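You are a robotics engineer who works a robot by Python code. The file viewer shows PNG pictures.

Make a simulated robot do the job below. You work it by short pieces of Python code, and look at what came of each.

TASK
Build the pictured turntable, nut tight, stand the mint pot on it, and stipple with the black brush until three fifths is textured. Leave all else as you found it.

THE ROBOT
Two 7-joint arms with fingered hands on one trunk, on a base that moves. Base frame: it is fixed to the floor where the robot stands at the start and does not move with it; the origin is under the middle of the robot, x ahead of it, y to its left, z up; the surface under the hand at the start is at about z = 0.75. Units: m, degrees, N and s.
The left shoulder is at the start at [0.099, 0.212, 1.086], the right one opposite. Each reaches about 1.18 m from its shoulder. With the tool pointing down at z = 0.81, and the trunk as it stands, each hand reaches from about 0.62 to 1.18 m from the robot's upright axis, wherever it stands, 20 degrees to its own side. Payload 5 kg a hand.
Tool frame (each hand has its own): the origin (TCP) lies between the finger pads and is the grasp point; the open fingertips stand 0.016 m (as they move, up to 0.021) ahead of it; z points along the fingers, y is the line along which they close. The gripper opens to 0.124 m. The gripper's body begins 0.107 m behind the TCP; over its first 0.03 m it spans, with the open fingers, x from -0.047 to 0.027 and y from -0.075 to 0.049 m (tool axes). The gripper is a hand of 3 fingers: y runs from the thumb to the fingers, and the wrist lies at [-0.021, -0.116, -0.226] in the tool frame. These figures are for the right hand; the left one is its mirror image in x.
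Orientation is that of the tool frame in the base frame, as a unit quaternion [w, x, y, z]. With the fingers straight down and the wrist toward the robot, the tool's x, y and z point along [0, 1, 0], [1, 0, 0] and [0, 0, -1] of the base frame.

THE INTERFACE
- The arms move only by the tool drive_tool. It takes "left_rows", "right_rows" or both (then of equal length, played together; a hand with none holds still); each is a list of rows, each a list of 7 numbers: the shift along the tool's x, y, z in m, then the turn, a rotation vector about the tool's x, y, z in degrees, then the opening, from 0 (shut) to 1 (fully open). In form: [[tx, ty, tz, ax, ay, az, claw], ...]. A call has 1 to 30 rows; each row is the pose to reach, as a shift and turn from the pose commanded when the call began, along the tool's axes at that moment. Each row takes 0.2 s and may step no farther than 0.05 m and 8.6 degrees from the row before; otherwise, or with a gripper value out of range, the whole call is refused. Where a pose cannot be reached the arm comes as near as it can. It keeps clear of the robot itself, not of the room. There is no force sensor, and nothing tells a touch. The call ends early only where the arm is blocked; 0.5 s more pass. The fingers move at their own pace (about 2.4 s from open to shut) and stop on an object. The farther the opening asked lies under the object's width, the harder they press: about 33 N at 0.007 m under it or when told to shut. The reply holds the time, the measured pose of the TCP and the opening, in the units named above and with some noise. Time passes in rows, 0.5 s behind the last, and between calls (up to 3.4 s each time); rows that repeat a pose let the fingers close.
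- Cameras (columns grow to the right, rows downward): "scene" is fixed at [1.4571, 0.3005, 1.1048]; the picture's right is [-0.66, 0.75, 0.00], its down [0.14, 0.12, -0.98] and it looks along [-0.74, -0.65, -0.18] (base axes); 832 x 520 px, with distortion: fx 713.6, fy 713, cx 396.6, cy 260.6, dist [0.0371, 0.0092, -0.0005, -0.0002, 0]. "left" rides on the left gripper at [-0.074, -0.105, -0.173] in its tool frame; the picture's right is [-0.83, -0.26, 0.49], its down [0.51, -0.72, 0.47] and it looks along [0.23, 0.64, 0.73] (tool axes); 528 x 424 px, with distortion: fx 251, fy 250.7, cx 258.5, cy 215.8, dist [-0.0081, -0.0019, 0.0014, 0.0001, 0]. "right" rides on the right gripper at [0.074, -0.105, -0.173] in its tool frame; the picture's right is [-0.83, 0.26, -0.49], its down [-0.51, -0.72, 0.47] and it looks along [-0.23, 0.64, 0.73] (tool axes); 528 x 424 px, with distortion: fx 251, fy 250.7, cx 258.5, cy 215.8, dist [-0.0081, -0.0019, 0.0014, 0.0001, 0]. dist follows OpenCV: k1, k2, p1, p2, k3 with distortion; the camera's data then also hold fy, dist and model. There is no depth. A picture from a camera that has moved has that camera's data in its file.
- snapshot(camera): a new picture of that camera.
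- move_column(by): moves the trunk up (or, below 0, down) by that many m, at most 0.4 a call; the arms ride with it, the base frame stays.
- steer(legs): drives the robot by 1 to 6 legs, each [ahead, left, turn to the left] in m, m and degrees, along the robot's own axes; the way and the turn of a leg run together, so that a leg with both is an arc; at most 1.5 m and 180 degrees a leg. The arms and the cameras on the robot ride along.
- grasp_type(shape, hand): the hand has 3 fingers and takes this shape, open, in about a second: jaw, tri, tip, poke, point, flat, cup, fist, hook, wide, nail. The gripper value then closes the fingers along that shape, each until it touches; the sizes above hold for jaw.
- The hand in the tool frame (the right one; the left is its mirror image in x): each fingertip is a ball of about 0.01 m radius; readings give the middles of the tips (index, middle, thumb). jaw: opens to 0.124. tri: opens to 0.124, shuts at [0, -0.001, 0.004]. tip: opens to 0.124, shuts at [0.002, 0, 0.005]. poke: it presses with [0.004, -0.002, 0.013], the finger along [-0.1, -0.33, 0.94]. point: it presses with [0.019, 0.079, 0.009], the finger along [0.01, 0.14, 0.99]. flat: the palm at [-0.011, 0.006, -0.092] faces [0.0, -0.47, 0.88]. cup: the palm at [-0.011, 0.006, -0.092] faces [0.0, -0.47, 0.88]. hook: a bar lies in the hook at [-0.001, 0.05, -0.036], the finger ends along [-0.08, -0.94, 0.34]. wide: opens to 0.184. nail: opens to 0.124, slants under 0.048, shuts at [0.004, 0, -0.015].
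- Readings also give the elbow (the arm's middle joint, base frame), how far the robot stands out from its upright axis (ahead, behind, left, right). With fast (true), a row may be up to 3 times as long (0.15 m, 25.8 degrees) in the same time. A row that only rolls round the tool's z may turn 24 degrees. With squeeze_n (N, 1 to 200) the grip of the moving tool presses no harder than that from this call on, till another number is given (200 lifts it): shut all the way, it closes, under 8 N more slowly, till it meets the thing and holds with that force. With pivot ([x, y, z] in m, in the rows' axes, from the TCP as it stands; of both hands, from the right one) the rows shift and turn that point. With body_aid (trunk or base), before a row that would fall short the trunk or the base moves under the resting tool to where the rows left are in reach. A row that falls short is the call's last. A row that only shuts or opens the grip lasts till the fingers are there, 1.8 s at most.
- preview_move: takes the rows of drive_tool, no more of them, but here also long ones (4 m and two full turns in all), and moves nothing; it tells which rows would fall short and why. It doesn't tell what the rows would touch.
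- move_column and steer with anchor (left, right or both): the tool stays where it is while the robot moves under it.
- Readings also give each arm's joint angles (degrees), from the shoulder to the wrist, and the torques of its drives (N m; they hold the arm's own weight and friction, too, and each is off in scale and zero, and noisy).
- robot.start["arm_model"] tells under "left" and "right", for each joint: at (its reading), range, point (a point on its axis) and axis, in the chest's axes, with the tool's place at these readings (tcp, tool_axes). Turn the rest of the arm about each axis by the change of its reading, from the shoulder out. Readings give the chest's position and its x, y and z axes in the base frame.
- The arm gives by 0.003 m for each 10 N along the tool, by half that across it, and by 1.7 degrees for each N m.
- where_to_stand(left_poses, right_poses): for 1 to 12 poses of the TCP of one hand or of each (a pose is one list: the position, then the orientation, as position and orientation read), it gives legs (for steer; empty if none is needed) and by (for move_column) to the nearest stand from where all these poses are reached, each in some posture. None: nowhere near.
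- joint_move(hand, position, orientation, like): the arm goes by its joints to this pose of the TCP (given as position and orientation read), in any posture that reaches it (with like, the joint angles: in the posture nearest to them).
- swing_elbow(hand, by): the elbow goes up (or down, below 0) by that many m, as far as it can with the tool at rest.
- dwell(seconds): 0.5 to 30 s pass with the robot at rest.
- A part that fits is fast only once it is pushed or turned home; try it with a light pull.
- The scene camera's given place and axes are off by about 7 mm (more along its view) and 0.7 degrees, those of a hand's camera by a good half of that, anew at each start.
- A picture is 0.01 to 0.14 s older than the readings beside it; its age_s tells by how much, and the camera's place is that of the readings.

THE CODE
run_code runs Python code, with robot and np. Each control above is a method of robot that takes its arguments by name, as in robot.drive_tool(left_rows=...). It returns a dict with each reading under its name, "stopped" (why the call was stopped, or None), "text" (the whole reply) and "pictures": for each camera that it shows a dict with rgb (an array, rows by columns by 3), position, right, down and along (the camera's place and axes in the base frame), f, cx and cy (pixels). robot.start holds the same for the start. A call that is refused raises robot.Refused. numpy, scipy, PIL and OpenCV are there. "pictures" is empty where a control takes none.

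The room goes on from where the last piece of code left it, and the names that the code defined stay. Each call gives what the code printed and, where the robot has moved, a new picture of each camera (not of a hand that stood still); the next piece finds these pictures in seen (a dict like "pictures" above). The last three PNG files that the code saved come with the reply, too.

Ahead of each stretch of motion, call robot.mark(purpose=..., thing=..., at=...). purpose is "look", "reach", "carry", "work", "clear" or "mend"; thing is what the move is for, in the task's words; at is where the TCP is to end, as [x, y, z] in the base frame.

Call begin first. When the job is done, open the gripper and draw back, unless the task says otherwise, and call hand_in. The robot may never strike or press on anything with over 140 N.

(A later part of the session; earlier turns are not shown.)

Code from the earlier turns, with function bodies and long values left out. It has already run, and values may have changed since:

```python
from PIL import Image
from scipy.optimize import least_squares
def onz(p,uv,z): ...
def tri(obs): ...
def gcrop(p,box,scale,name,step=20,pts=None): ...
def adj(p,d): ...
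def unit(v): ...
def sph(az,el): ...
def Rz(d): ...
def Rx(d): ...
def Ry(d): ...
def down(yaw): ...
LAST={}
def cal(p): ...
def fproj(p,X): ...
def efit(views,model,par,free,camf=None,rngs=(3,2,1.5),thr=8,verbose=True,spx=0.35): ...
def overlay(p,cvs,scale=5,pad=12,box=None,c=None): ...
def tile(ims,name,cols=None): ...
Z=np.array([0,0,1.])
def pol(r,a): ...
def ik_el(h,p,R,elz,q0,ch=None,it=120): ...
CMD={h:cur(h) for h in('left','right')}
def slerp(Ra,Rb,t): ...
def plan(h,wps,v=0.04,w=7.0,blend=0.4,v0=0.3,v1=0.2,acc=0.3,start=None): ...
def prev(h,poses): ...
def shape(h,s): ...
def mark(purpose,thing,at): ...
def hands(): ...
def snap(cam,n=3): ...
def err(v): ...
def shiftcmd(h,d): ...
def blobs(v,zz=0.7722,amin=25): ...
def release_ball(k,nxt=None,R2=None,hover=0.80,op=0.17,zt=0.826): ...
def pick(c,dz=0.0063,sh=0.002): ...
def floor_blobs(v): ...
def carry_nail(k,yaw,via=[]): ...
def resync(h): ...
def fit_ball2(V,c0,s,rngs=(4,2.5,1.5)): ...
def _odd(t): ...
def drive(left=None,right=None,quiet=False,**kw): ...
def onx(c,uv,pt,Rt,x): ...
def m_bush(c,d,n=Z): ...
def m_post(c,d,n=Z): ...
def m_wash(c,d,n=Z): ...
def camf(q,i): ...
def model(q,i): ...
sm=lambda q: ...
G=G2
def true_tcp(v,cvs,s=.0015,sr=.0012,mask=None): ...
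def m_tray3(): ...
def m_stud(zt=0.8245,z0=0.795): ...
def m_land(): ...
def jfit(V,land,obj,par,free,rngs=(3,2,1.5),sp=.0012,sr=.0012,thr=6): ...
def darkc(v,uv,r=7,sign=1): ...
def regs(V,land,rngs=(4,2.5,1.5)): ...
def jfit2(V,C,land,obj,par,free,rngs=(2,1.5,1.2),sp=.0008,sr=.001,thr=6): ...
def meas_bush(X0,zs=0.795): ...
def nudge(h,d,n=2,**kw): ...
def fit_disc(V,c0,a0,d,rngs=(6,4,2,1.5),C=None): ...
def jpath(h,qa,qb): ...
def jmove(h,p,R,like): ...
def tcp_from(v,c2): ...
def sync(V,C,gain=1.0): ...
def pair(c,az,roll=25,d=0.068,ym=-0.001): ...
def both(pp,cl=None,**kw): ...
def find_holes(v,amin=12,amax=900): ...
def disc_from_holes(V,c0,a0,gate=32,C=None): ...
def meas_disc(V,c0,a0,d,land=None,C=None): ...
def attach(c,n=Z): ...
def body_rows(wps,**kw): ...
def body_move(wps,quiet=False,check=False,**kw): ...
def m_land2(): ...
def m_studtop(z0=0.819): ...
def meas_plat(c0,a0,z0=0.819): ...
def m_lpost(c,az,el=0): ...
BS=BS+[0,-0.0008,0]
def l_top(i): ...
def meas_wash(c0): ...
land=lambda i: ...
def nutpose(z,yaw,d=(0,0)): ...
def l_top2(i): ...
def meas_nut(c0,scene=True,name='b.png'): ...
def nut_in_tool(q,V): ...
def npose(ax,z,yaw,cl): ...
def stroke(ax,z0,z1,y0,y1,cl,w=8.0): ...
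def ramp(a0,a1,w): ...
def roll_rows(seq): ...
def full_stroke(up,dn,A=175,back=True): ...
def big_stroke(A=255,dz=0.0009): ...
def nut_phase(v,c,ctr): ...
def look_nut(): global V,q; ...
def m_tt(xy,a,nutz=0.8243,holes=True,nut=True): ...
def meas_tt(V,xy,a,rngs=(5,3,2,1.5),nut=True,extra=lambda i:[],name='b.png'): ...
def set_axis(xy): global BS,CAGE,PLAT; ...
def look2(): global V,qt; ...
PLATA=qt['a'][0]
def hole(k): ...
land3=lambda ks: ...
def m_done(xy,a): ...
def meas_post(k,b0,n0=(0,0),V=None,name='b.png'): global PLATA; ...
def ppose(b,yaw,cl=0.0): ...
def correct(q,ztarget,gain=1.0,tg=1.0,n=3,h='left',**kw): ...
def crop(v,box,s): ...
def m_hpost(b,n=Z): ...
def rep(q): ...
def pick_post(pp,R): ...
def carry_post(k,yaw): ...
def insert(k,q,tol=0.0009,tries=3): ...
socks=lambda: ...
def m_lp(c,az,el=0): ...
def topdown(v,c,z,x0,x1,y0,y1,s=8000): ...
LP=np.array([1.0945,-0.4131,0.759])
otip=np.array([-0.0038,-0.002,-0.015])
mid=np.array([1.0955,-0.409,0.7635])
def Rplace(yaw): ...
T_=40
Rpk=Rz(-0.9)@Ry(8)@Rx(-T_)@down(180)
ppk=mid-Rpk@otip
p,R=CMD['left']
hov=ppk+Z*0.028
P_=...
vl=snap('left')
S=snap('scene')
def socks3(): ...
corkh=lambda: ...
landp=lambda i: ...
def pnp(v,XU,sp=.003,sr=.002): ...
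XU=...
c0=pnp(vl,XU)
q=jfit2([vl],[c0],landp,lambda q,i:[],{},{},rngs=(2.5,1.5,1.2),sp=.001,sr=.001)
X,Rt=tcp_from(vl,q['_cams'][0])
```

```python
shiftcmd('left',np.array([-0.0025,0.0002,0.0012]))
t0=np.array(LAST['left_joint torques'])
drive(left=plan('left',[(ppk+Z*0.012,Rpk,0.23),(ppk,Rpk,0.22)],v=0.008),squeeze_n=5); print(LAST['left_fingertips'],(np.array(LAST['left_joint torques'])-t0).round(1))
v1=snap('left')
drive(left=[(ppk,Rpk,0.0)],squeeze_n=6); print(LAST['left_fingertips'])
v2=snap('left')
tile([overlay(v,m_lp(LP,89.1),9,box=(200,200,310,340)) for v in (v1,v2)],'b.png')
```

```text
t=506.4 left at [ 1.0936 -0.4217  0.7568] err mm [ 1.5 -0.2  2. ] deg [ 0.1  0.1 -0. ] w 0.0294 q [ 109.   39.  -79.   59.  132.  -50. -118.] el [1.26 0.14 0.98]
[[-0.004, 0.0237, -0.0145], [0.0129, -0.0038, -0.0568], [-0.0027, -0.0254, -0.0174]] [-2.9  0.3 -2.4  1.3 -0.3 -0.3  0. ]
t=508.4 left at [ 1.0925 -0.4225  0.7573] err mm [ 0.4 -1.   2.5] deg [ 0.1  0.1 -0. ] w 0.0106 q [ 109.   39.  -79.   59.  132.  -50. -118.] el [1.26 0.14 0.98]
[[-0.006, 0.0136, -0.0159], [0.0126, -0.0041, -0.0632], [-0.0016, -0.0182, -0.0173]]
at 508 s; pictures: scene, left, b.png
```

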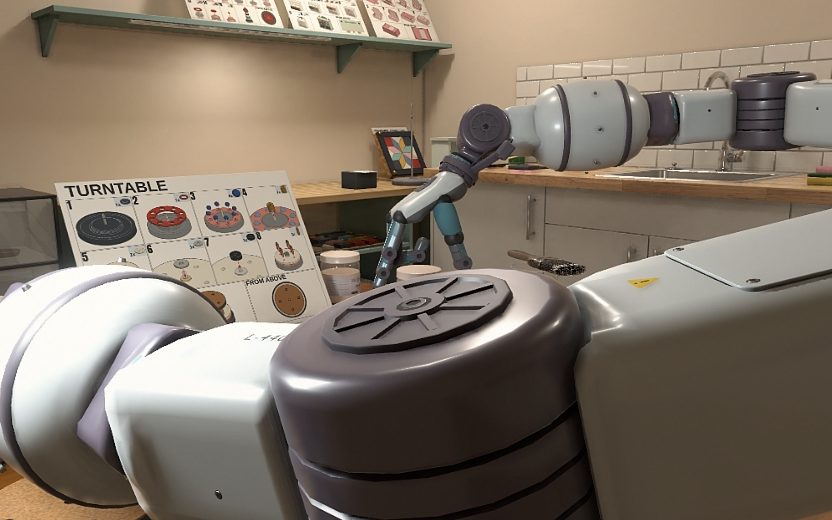

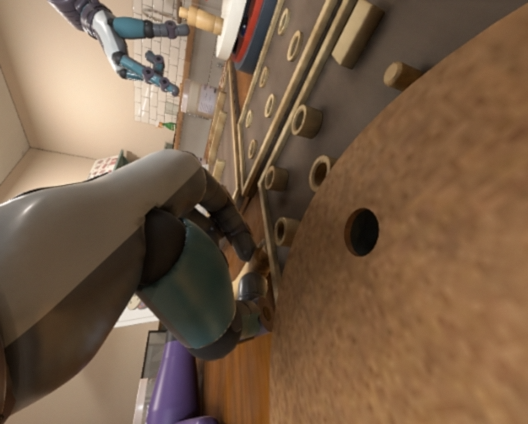

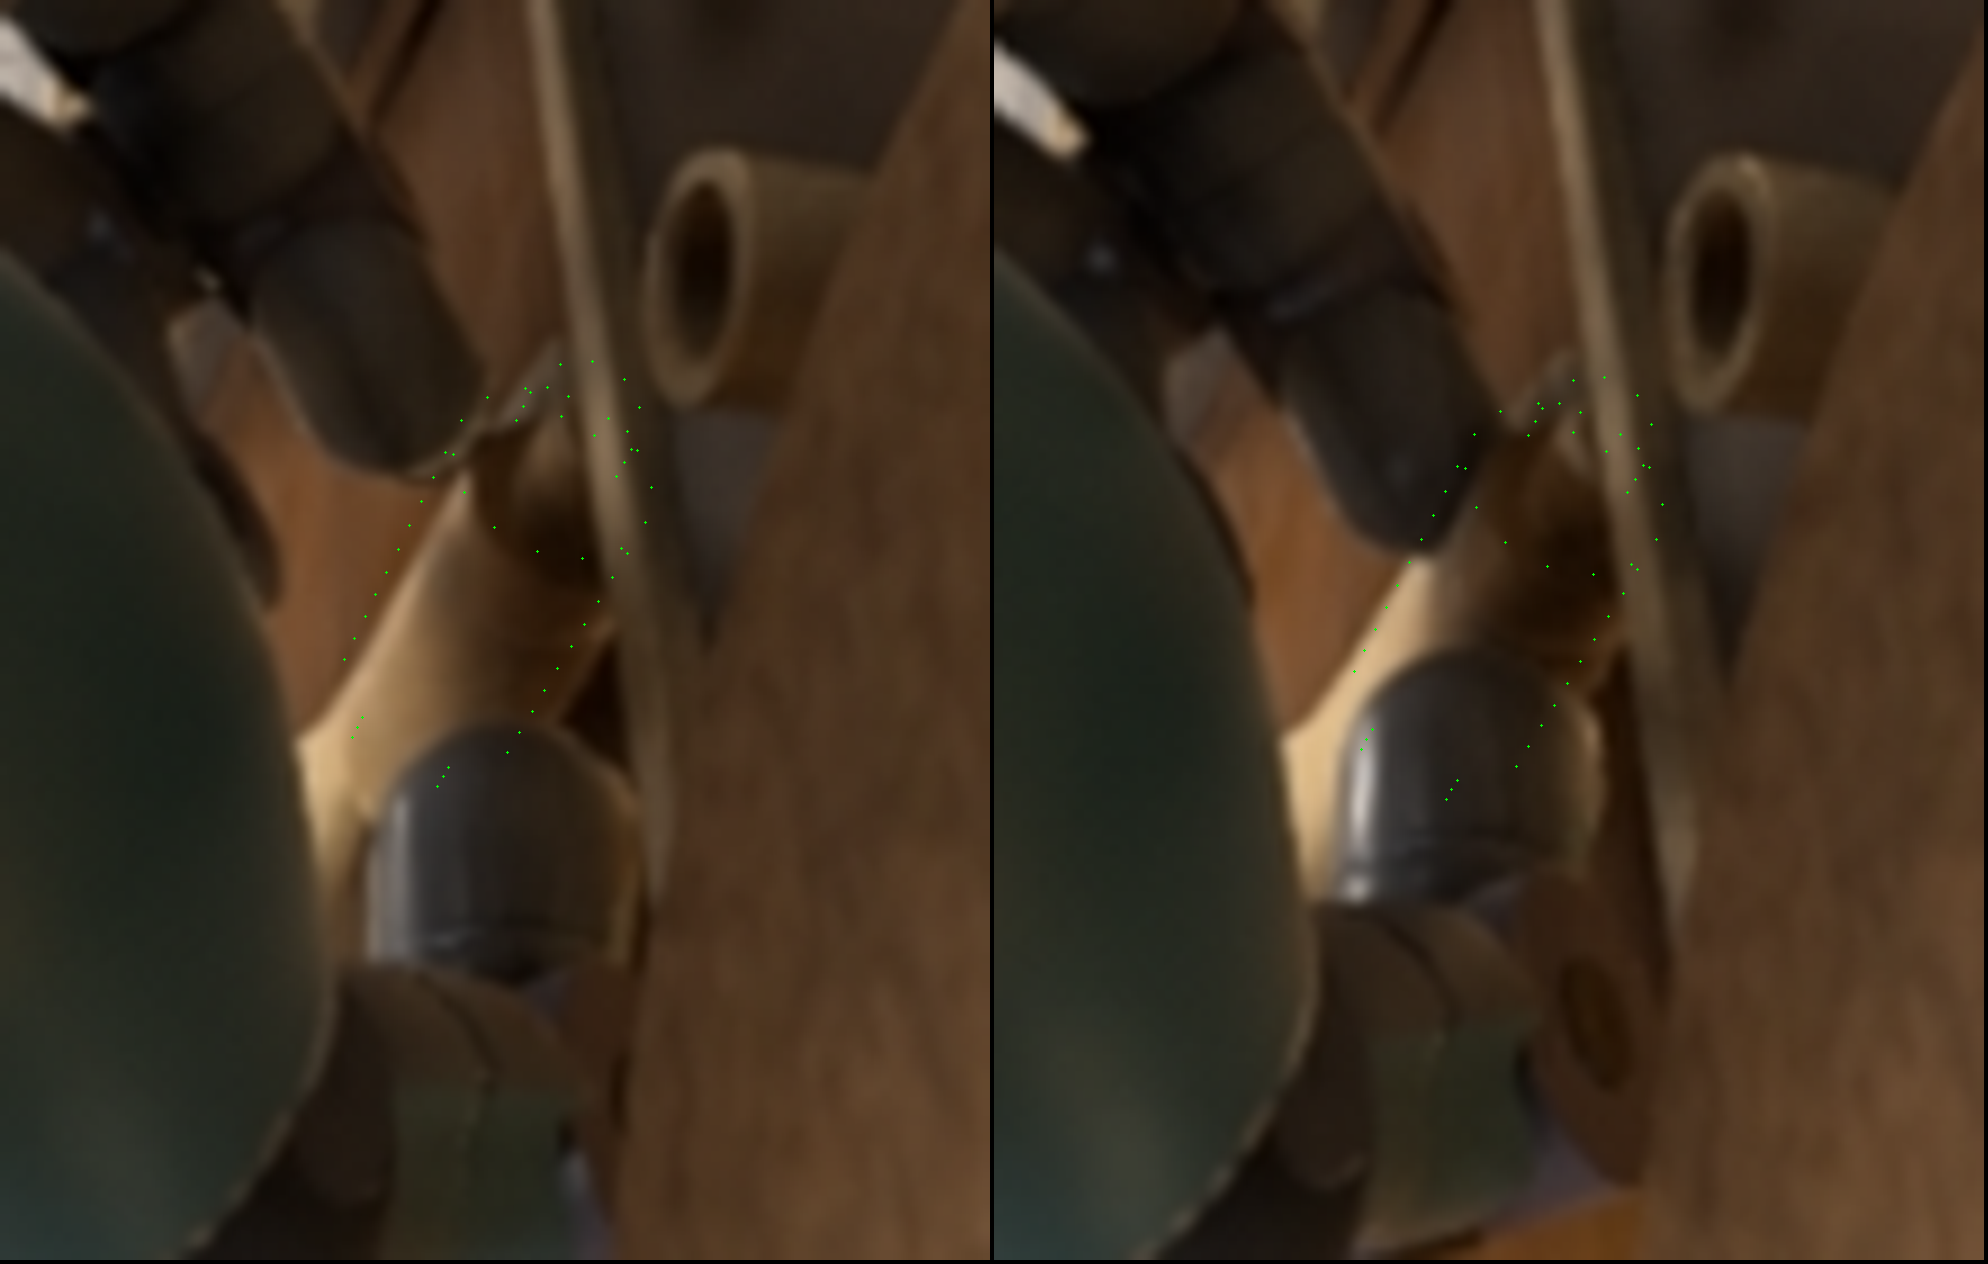

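```python
mark('carry','post',hole(0)+Z*0.015)
drive(left=plan('left',[(ppk+Z*0.04,Rpk,0.0)],v=0.008,v1=0.6),squeeze_n=7); print(LAST['left_fingertips'])
v3=snap('left'); S=snap('scene')
d=CMD['left'][0]-ppk
tile([overlay(v3,m_lp(LP+d,89.1),9,box=(200,200,320,340))],'b.png')
```

```text
t=510.2 left at [ 1.0939 -0.4213  0.7939] err mm [ 1.8  0.2 -0.9] deg [ 0.2  0.1 -0.1] w 0.009 q [ 112.   40.  -80.   62.  132.  -51. -115.] el [1.27 0.15 1.  ]
[[-0.0053, 0.0139, -0.0138], [0.0136, -0.0038, -0.0663], [-0.0034, -0.0174, -0.0165]]
at 510 s; pictures: scene, left, b.png
```

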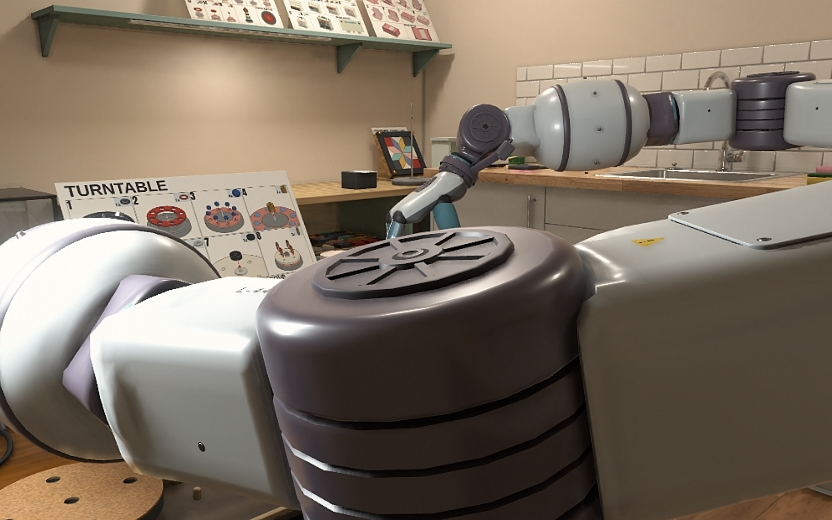

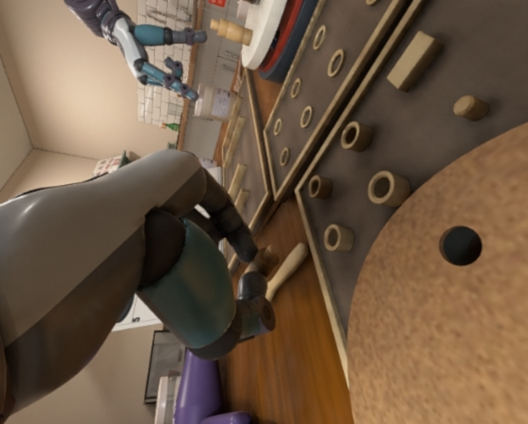

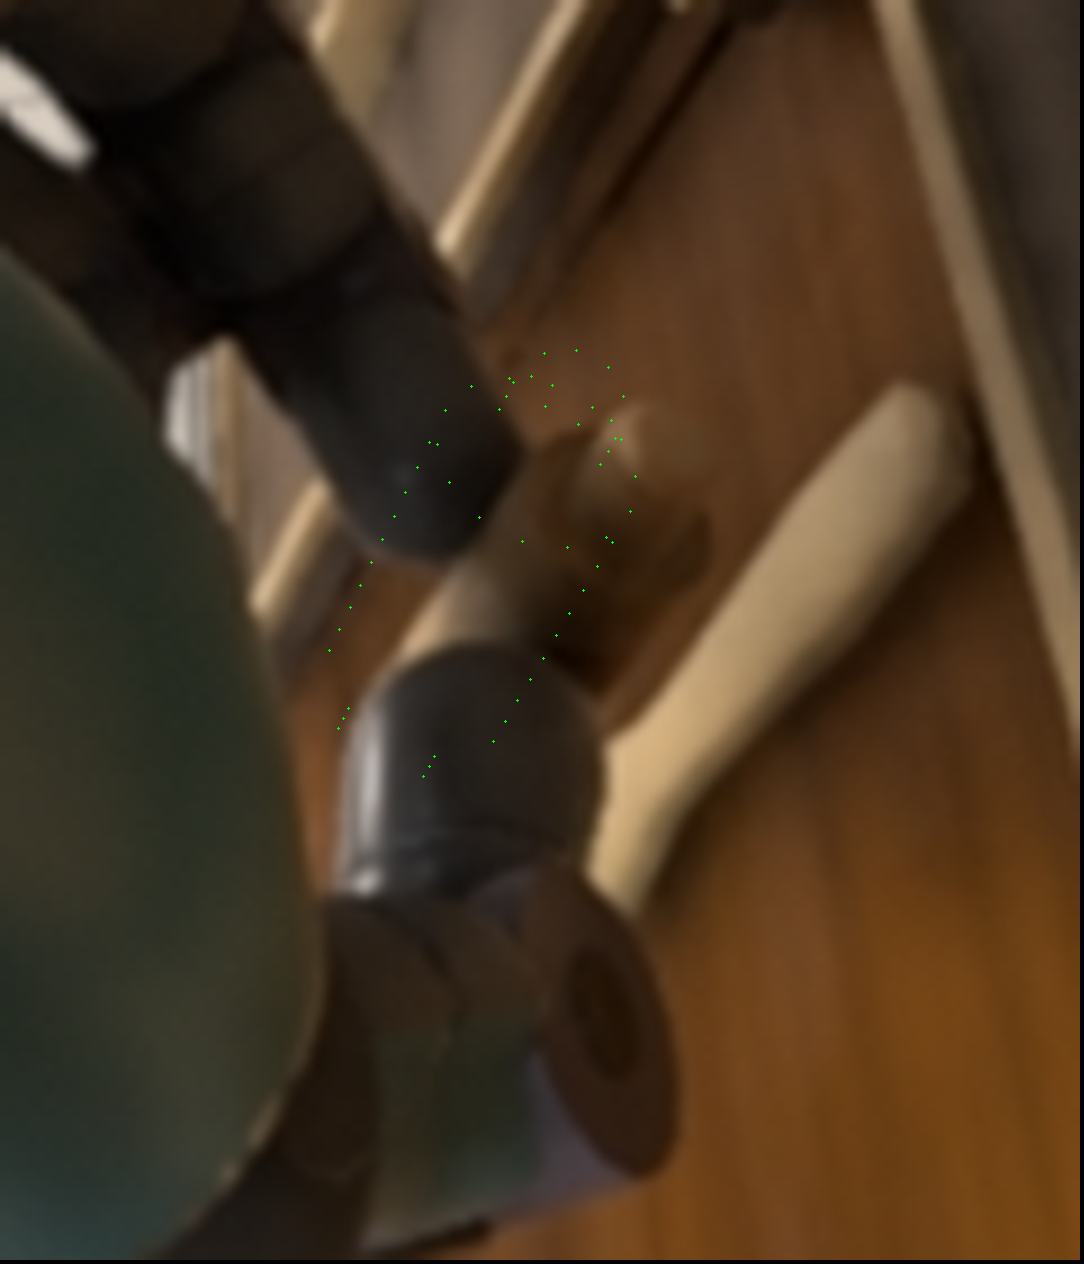

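```python
oc=Rpk.T@(LP-(ppk+Z*0.003)); db=Rpk.T@(-sph(89.1,0)); ob=oc+db*0.030; print(oc,db,ob)
def Rup(yaw):
    y=unit(np.array([0,1.,0])-db*db[1]); A=np.c_[np.cross(y,db),y,db]; return down(yaw)@A.T
Rpl=Rup(-84); print(Rpl,Rpl@db)
p,R=CMD['left']; tgt=hole(0)+Z*0.014-Rpl@ob
P_=plan('left',[(p+np.array([-0.02,0.02,0.07]),slerp(R,Rpl,0.1),0),(tgt+np.array([0.04,-0.02,0.045]),Rpl,0),(tgt,Rpl,0)],v=0.035,w=8)
print(len(P_)); prev('left',P_)
lo=[]
for pp,RR,_ in P_:
    cam=pp+RR@np.array([-0.074,-0.105,-0.173]); lo.append(np.r_[pp+RR@ob,cam[2]])
print(np.array(lo)[::2].round(3))
```

```text
[-0.0055 -0.0021 -0.0066] [0.766  0.     0.6428] [ 0.0175 -0.0021  0.0127]
[[ 0.6393  0.1045 -0.7618]
 [ 0.0672 -0.9945 -0.0801]
 [-0.766  -0.     -0.6428]] [-0. -0. -1.]
20
every row is in reach
left fingertips at the last pose, as now bent (base frame): [[0.881, -0.25, 0.853], [0.93, -0.228, 0.873], [0.881, -0.219, 0.853]]
[[ 1.092 -0.44   0.805  0.875]
 [ 1.079 -0.426  0.85   0.927]
 [ 1.058 -0.403  0.862  0.956]
 [ 1.036 -0.379  0.861  0.973]
 [ 1.013 -0.355  0.86   0.992]
 [ 0.989 -0.33   0.86   1.01 ]
 [ 0.964 -0.305  0.86   1.027]
 [ 0.938 -0.28   0.862  1.042]
 [ 0.905 -0.252  0.855  1.045]
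 [ 0.876 -0.238  0.824  1.014]]
at 510 s; pictures: scene
```

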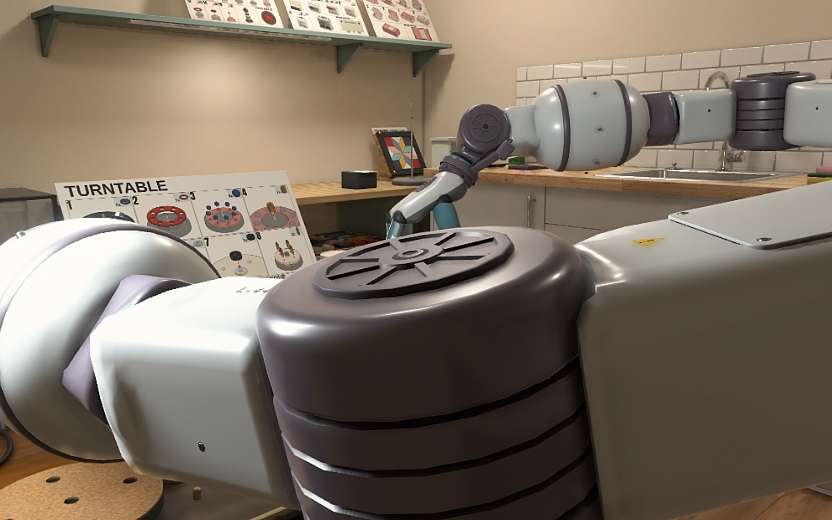

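```python
drive(left=P_); print(LAST['left_fingertips'])
V=hands()+[snap('scene')]
tile([overlay(v,m_hpost(hole(0)+Z*0.014)+[('c',hole(0),Z,0.005,'all',14)],620,pad=25) for v in V],'b.png')
```

```text
t=514.6 left at [ 0.8711 -0.237   0.8393] err mm [ 0.2  0.7 -1.9] deg [-0.3  0.1 -0.1] w 0.0 q [ 152.   41. -141.  110.  138.    8.   28.] el [1.27 0.17 1.23]
[[-0.0067, 0.0062, -0.0138], [0.0129, -0.0031, -0.0709], [-0.0033, -0.0098, -0.0167]]
at 515 s; pictures: scene, left, b.png
```

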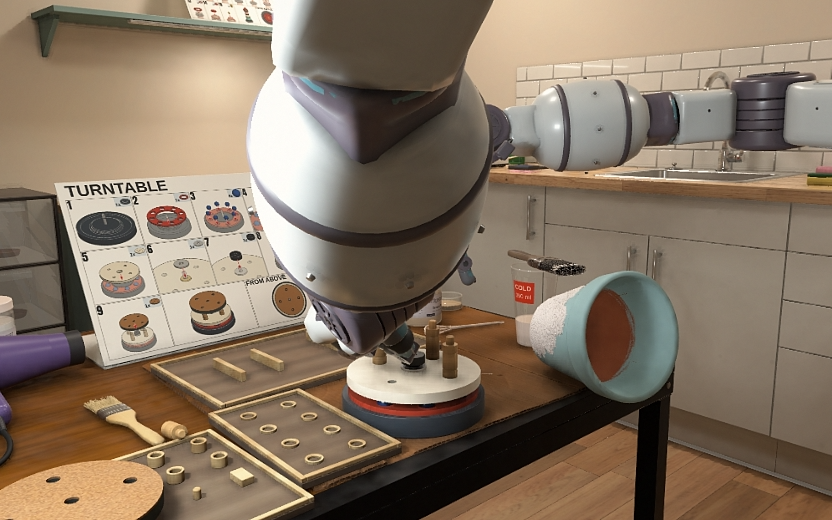

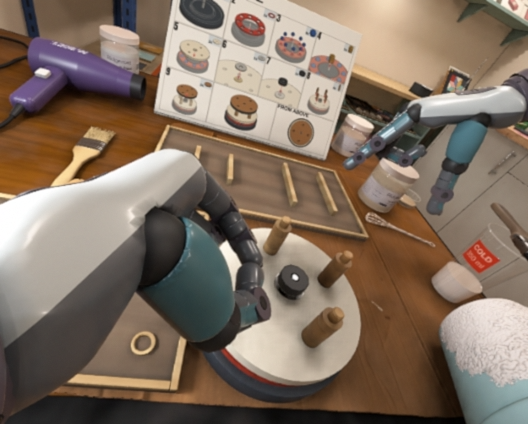

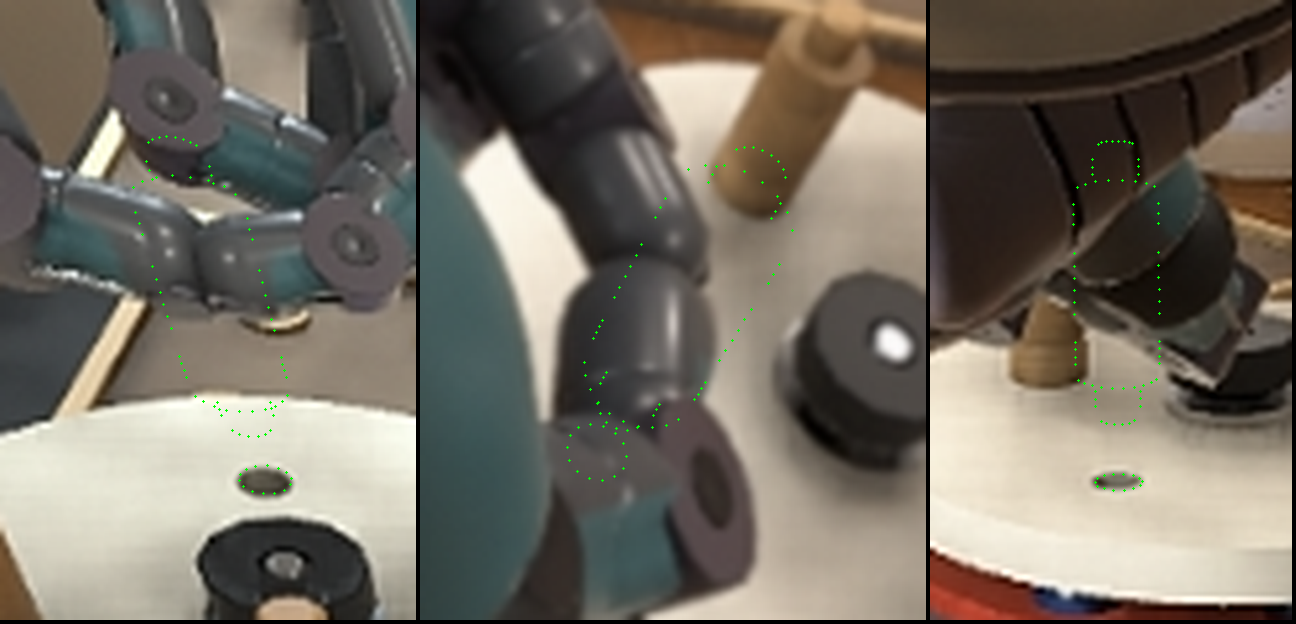

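```python
S=snap('scene',6); vr=snap('right',6)
gcrop(S,(70,380,230,470),9,'a.png',step=10)
gcrop(vr,(140,50,280,130),10,'b.png',step=10)
```

```text
at 515 s; pictures: a.png, b.png
```

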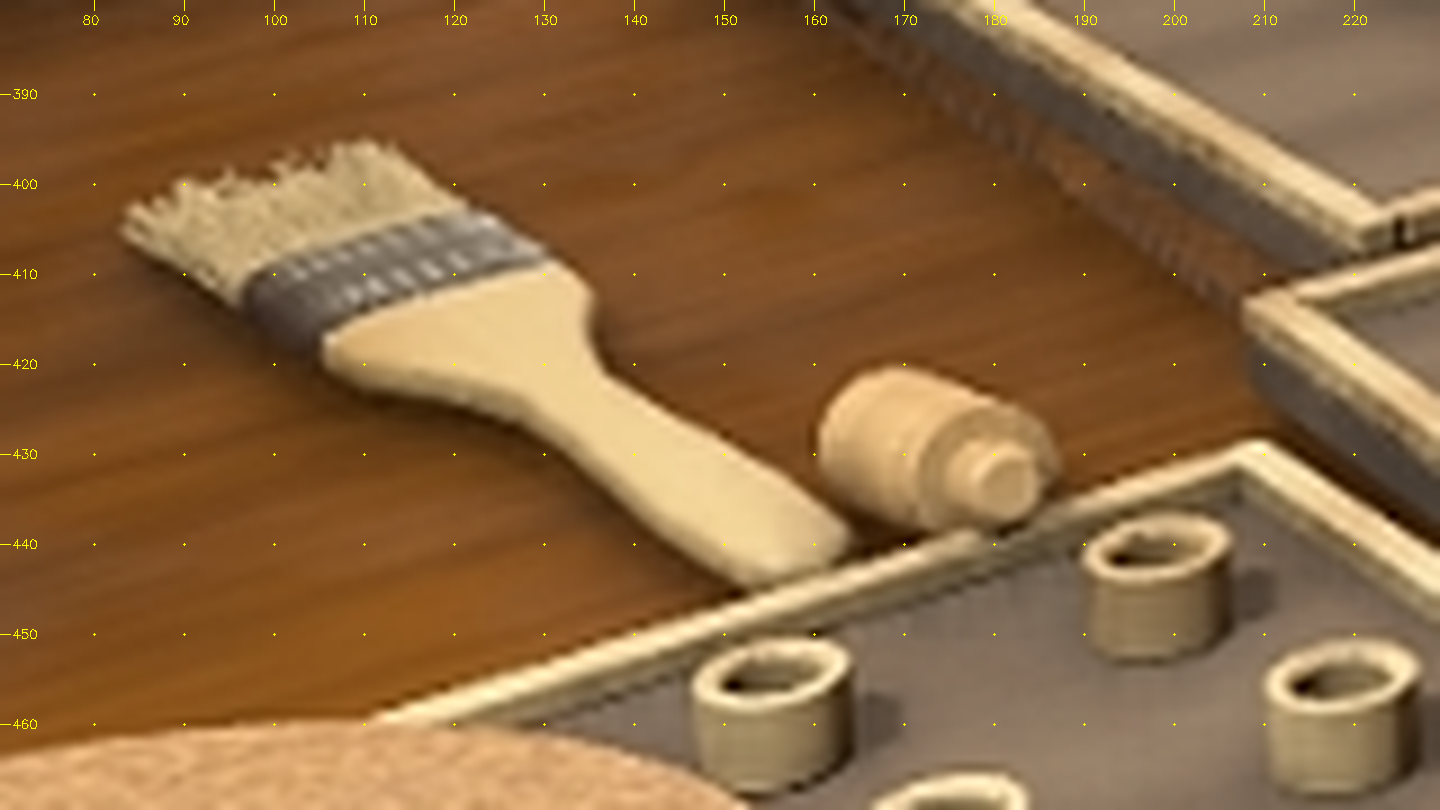

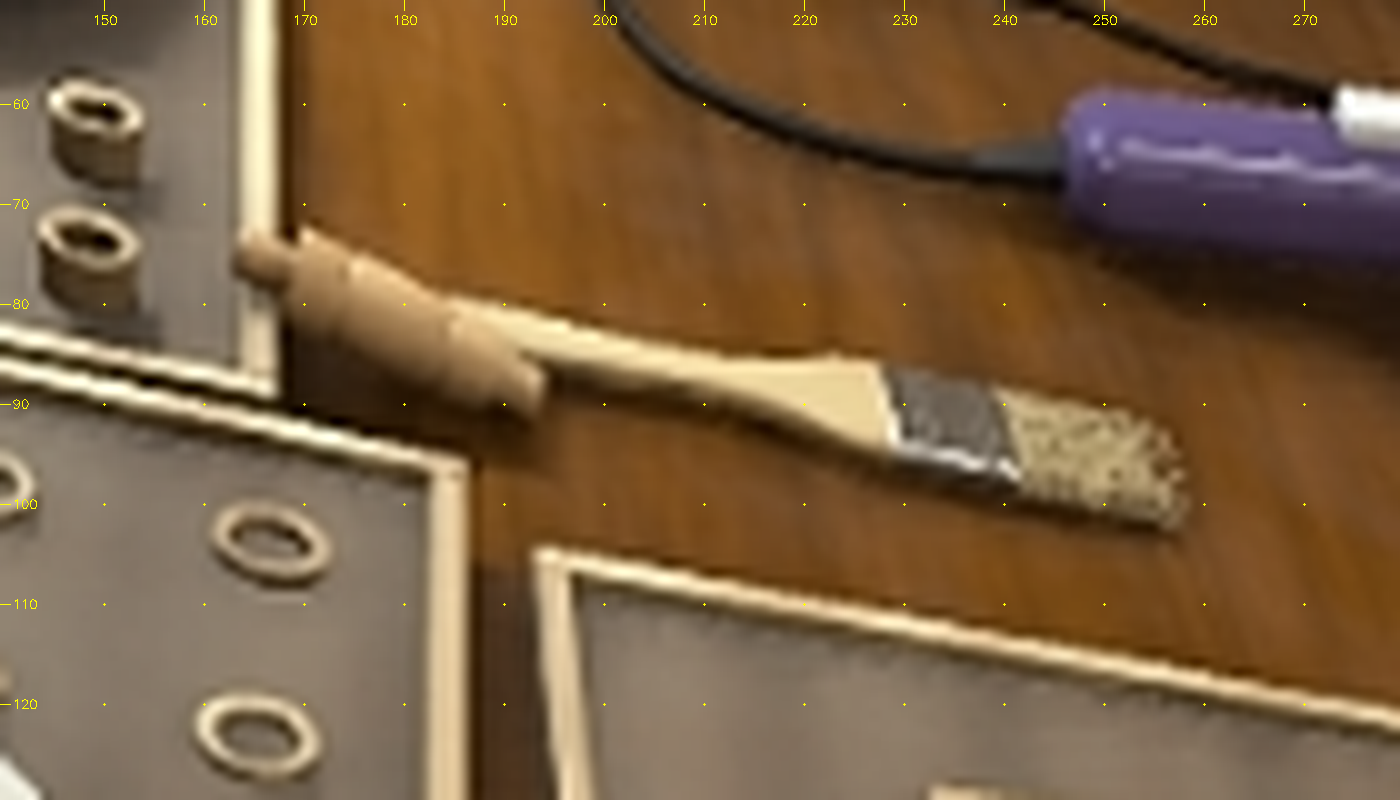

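```python
vl=snap('left',6)
qq=meas_tt([vr,vl,S],BS,PLATA,rngs=(3,2,1.5),name=None); CRr=qq['_cams'][0]
qr=jfit2([vr],[CRr],lambda i:m_tt(qq['xy'],qq['a'][0])+socks3()+m_tray3()[3:],lambda q,i:[],{},{},rngs=(2,1.5,1.2)); CRr=qr['_cams'][0]
cs=cal(S)
N_,e=tri([(cs,(181.3,433)),(CRr,(163.2,75.3))]); print(N_,e)
F_=onz(CRr,(193.3,89),0.757); print(F_,np.linalg.norm(F_-N_))
a=unit(N_-F_); az=np.degrees(np.arctan2(a[1],a[0])); el=np.degrees(np.arcsin(a[2])); print(az,el)
def m_lp2(c,az,el): a=sph(az,el); return m_lp(c,az,el)+[('c',c-a*0.030,a,0.004,'all',8),('c',c-a*0.020,a,0.0089,'all',10)]
Cs=[CRr,cs]
ql=efit([vr,S],lambda q,i:(m_lp if i else m_lp2)(q['c'],q['az'][0],q['el'][0]),dict(c=N_-a*0.03,az=[az],el=[el]),dict(c=.003,az=8,el=5),camf=lambda q,i:Cs[i],rngs=(2.5,2,1.5,1.2),thr=6)
print(ql['c'],ql['az'],ql['el'],ql['_sd'])
tile([overlay(v,m_lp2(ql['c'],ql['az'][0],ql['el'][0]),700,pad=14,c=c) for v,c in zip([vr,S],Cs)],'b.png')
tile([topdown(v,c,0.757,1.0,1.14,-0.50,-0.35,5000) for v,c in zip([vr,S],Cs)],'a.png')
```

```text
fit: [('right', 181, 214, 0.31), ('left', 138, 214, 0.3), ('scene', 176, 214, 0.19)]
axis [ 0.823  -0.2449] holes [10.3] nut top [0.8247] [0.0005 0.0005] [0.0002]
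fit: [('right', 269, 346, 0.24)]
[ 1.0675 -0.3688  0.7688] [array([0.8, 0.9]), array([ 0.4, -0.6])]
[ 1.0537 -0.4247  0.757 ] 0.0587253413354085
76.16825489097043 11.570102458521403
fit: [('right', 57, 72, 0.32), ('scene', 44, 54, 0.25)]
[ 1.0621 -0.3969  0.7634] [79.0359] [10.8323] {'c': array([0.0003, 0.0003, 0.0002]), 'az': array([0.7713]), 'el': array([0.5849])}
at 515 s; pictures: b.png, a.png
```

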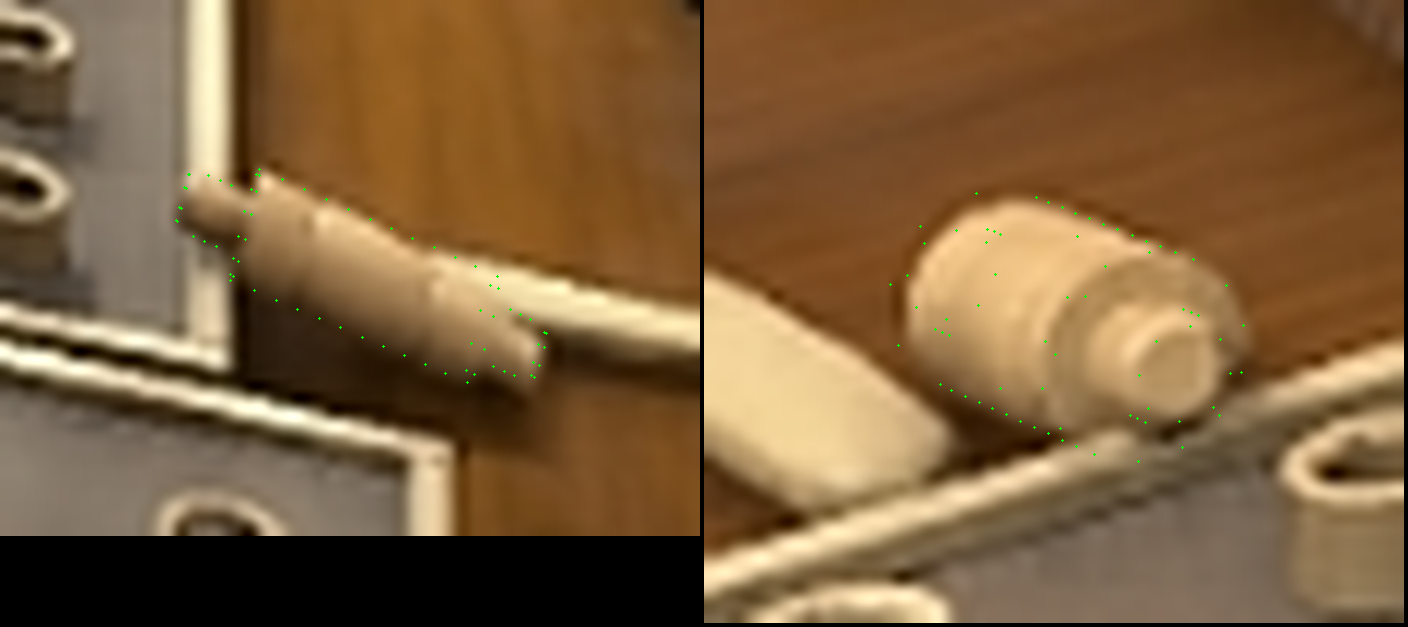

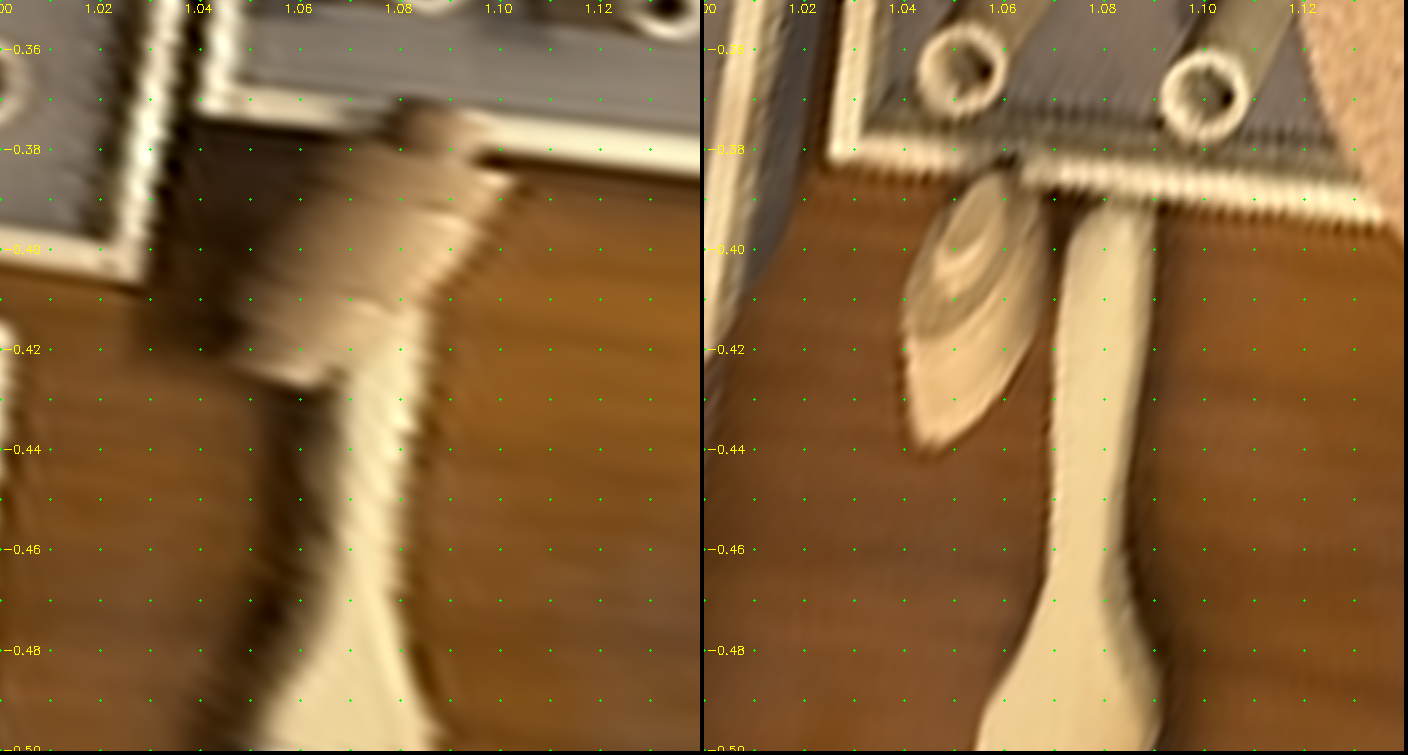

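```python
print('ball tray corner',tri([(cs,(208.3,413.3)),(CRr,(186.3,95.5))]))
print('tray3 corner',tri([(cs,(209,428.6)),(CRr,(167.2,88.6))]))
print('big tray corner',tri([(cs,(221.5,404.3)),(CRr,(192.6,104.6))]))
print('handle end',onz(cs,(158,443),0.756),onz(cs,(164,439.5),0.756),onz(cs,(151,444),0.756))
# side view of the nail shape from the right camera, for the fingers' outline
V=[vr]
p,R=tcp_from(vl,qq['_cams'][1])
g=[p+R@np.array([-0.004,y,z]) for y in np.arange(-0.06,0.061,0.01) for z in np.arange(-0.07,0.011,0.01)]
uv=fproj(CRr,np.array(g)); b=(0,60,115,150)
gcrop(vr,b,12,'a.png',step=0,pts=uv); print(fproj(CRr,np.array([p+R@np.array([-0.004,0,0])])))
```

```text
ball tray corner (array([ 1.0124, -0.4027,  0.766 ]), [array([-0.3, -0.4]), array([-0.2,  0.3])])
tray3 corner (array([ 1.0324, -0.3713,  0.7625]), [array([-0.2, -0.2]), array([-0.1,  0.2])])
big tray corner (array([ 0.9874, -0.4108,  0.7663]), [array([0.3, 0.4]), array([ 0.2, -0.3])])
handle end [ 1.0826 -0.3939  0.756 ] [ 1.0736 -0.3969  0.756 ] [ 1.0889 -0.3975  0.756 ]
[[62.5144 89.2345]]
at 515 s; pictures: a.png
```

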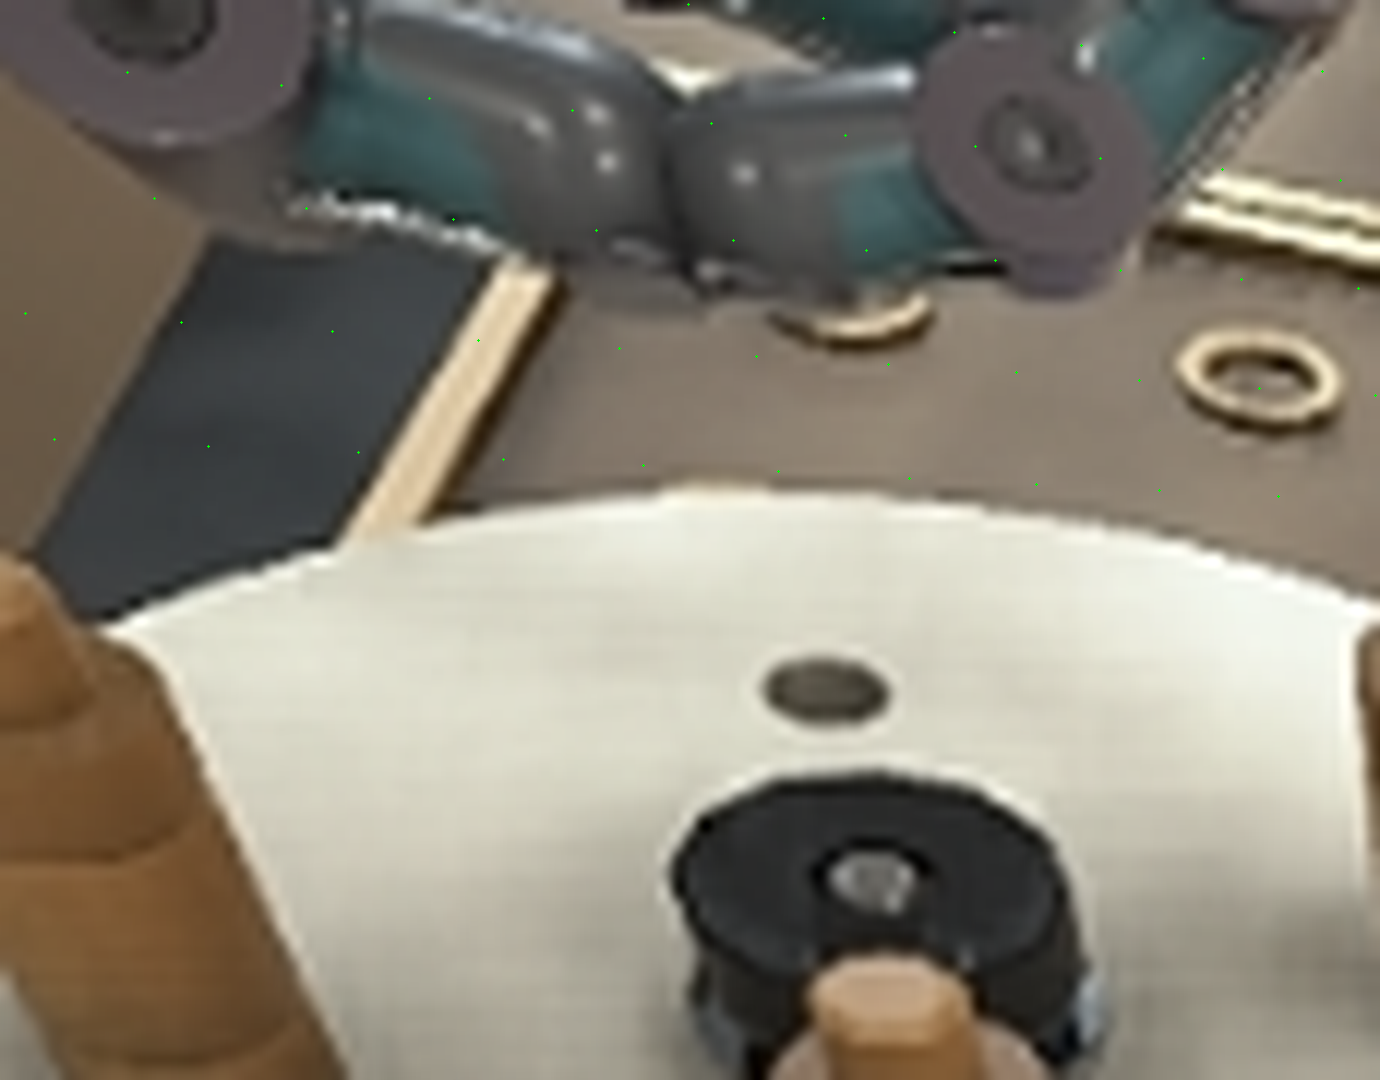

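```python
LP=ql['c'].copy(); AZ,EL=ql['az'][0],ql['el'][0]; aP=sph(AZ,EL)
T_=12
Rpk=Rz(AZ-90)@Rx(-T_)@down(180); g=LP+aP*0.009; mid=np.r_[g[:2],0.7672]; mid[:2]+=0.0005*pol(1,AZ-90)[:2]; ppk=mid-Rpk@otip; print(g,ppk)
db=Rpk.T@(-aP); oc=Rpk.T@(LP-ppk); ob=oc+db*0.03; Rpl=Rup(-84); print(db,oc,ob)
tgt=hole(0)+Z*0.012-Rpl@ob
for ez in (0.95,1.1,1.2):
    r_=ik_el('left',tgt,Rpl,ez,[140,40,-130,110,130,8,28]); print(ez,r_[0].round(),round(r_[1],4),round(r_[2]),r_[3][3].round(2),r_[3][5].round(2))
p,R=CMD['left']; hov=ppk+Z*0.026
P_=plan('left',[(p+np.array([0.05,-0.02,0.05]),slerp(R,Rpk,0.2),0.1),(hov+np.array([-0.02,0.02,0.06]),Rpk,0.22),(hov,Rpk,0.22)],v=0.04,w=8)
print(len(P_)); prev('left',P_)
mark('mend','post',ppk)
drive(left=P_,squeeze_n=20); print(LAST['left_fingertips'])
vl=snap('left'); S=snap('scene'); vr=snap('right')
landp=lambda i:socks3()+m_tray3()[3:]+corkh()
tile([overlay(vl,landp(0)+m_lp(LP,AZ,EL),5,box=(200,130,440,400)),overlay(vr,m_lp2(LP,AZ,EL),8,pad=25,c=CRr)],'b.png')
```

```text
[ 1.0638 -0.3882  0.7651] [ 1.061  -0.3947  0.7533]
[0.9216 0.     0.388 ] [ 0.0041 -0.0015 -0.0095] [ 0.0317 -0.0015  0.0022]
0.95 [ 98.  53. -76. 108.  87. -16.  59.] 0.0 36 [1.32 0.26 0.95] [ 1.06 -0.1   0.92]
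1.1 [ 122.   53. -106.  108.  161.   -1.   -4.] 0.0001 3 [1.33 0.23 1.06] [ 1.06 -0.1   0.92]
1.2 [ 122.   53. -107.  108.  161.   -1.   -4.] 0.0003 3 [1.33 0.23 1.06] [ 1.06 -0.1   0.92]
19
every row is in reach
left fingertips at the last pose, as now bent (base frame): [[1.058, -0.384, 0.791], [1.065, -0.393, 0.851], [1.073, -0.39, 0.795]]
t=518.8 left at [ 1.0614 -0.3964  0.7797] err mm [ 0.4 -1.7  0.4] deg [ 0.3  0.1 -0.1] w 0.026 q [ 119.   23.  -87.   37.  125.  -83. -108.] el [1.16 0.05 1.04]
[[-0.0044, 0.0228, -0.0145], [0.0134, -0.0051, -0.057], [-0.0039, -0.024, -0.0162]]
at 519 s; pictures: scene, left, b.png
```

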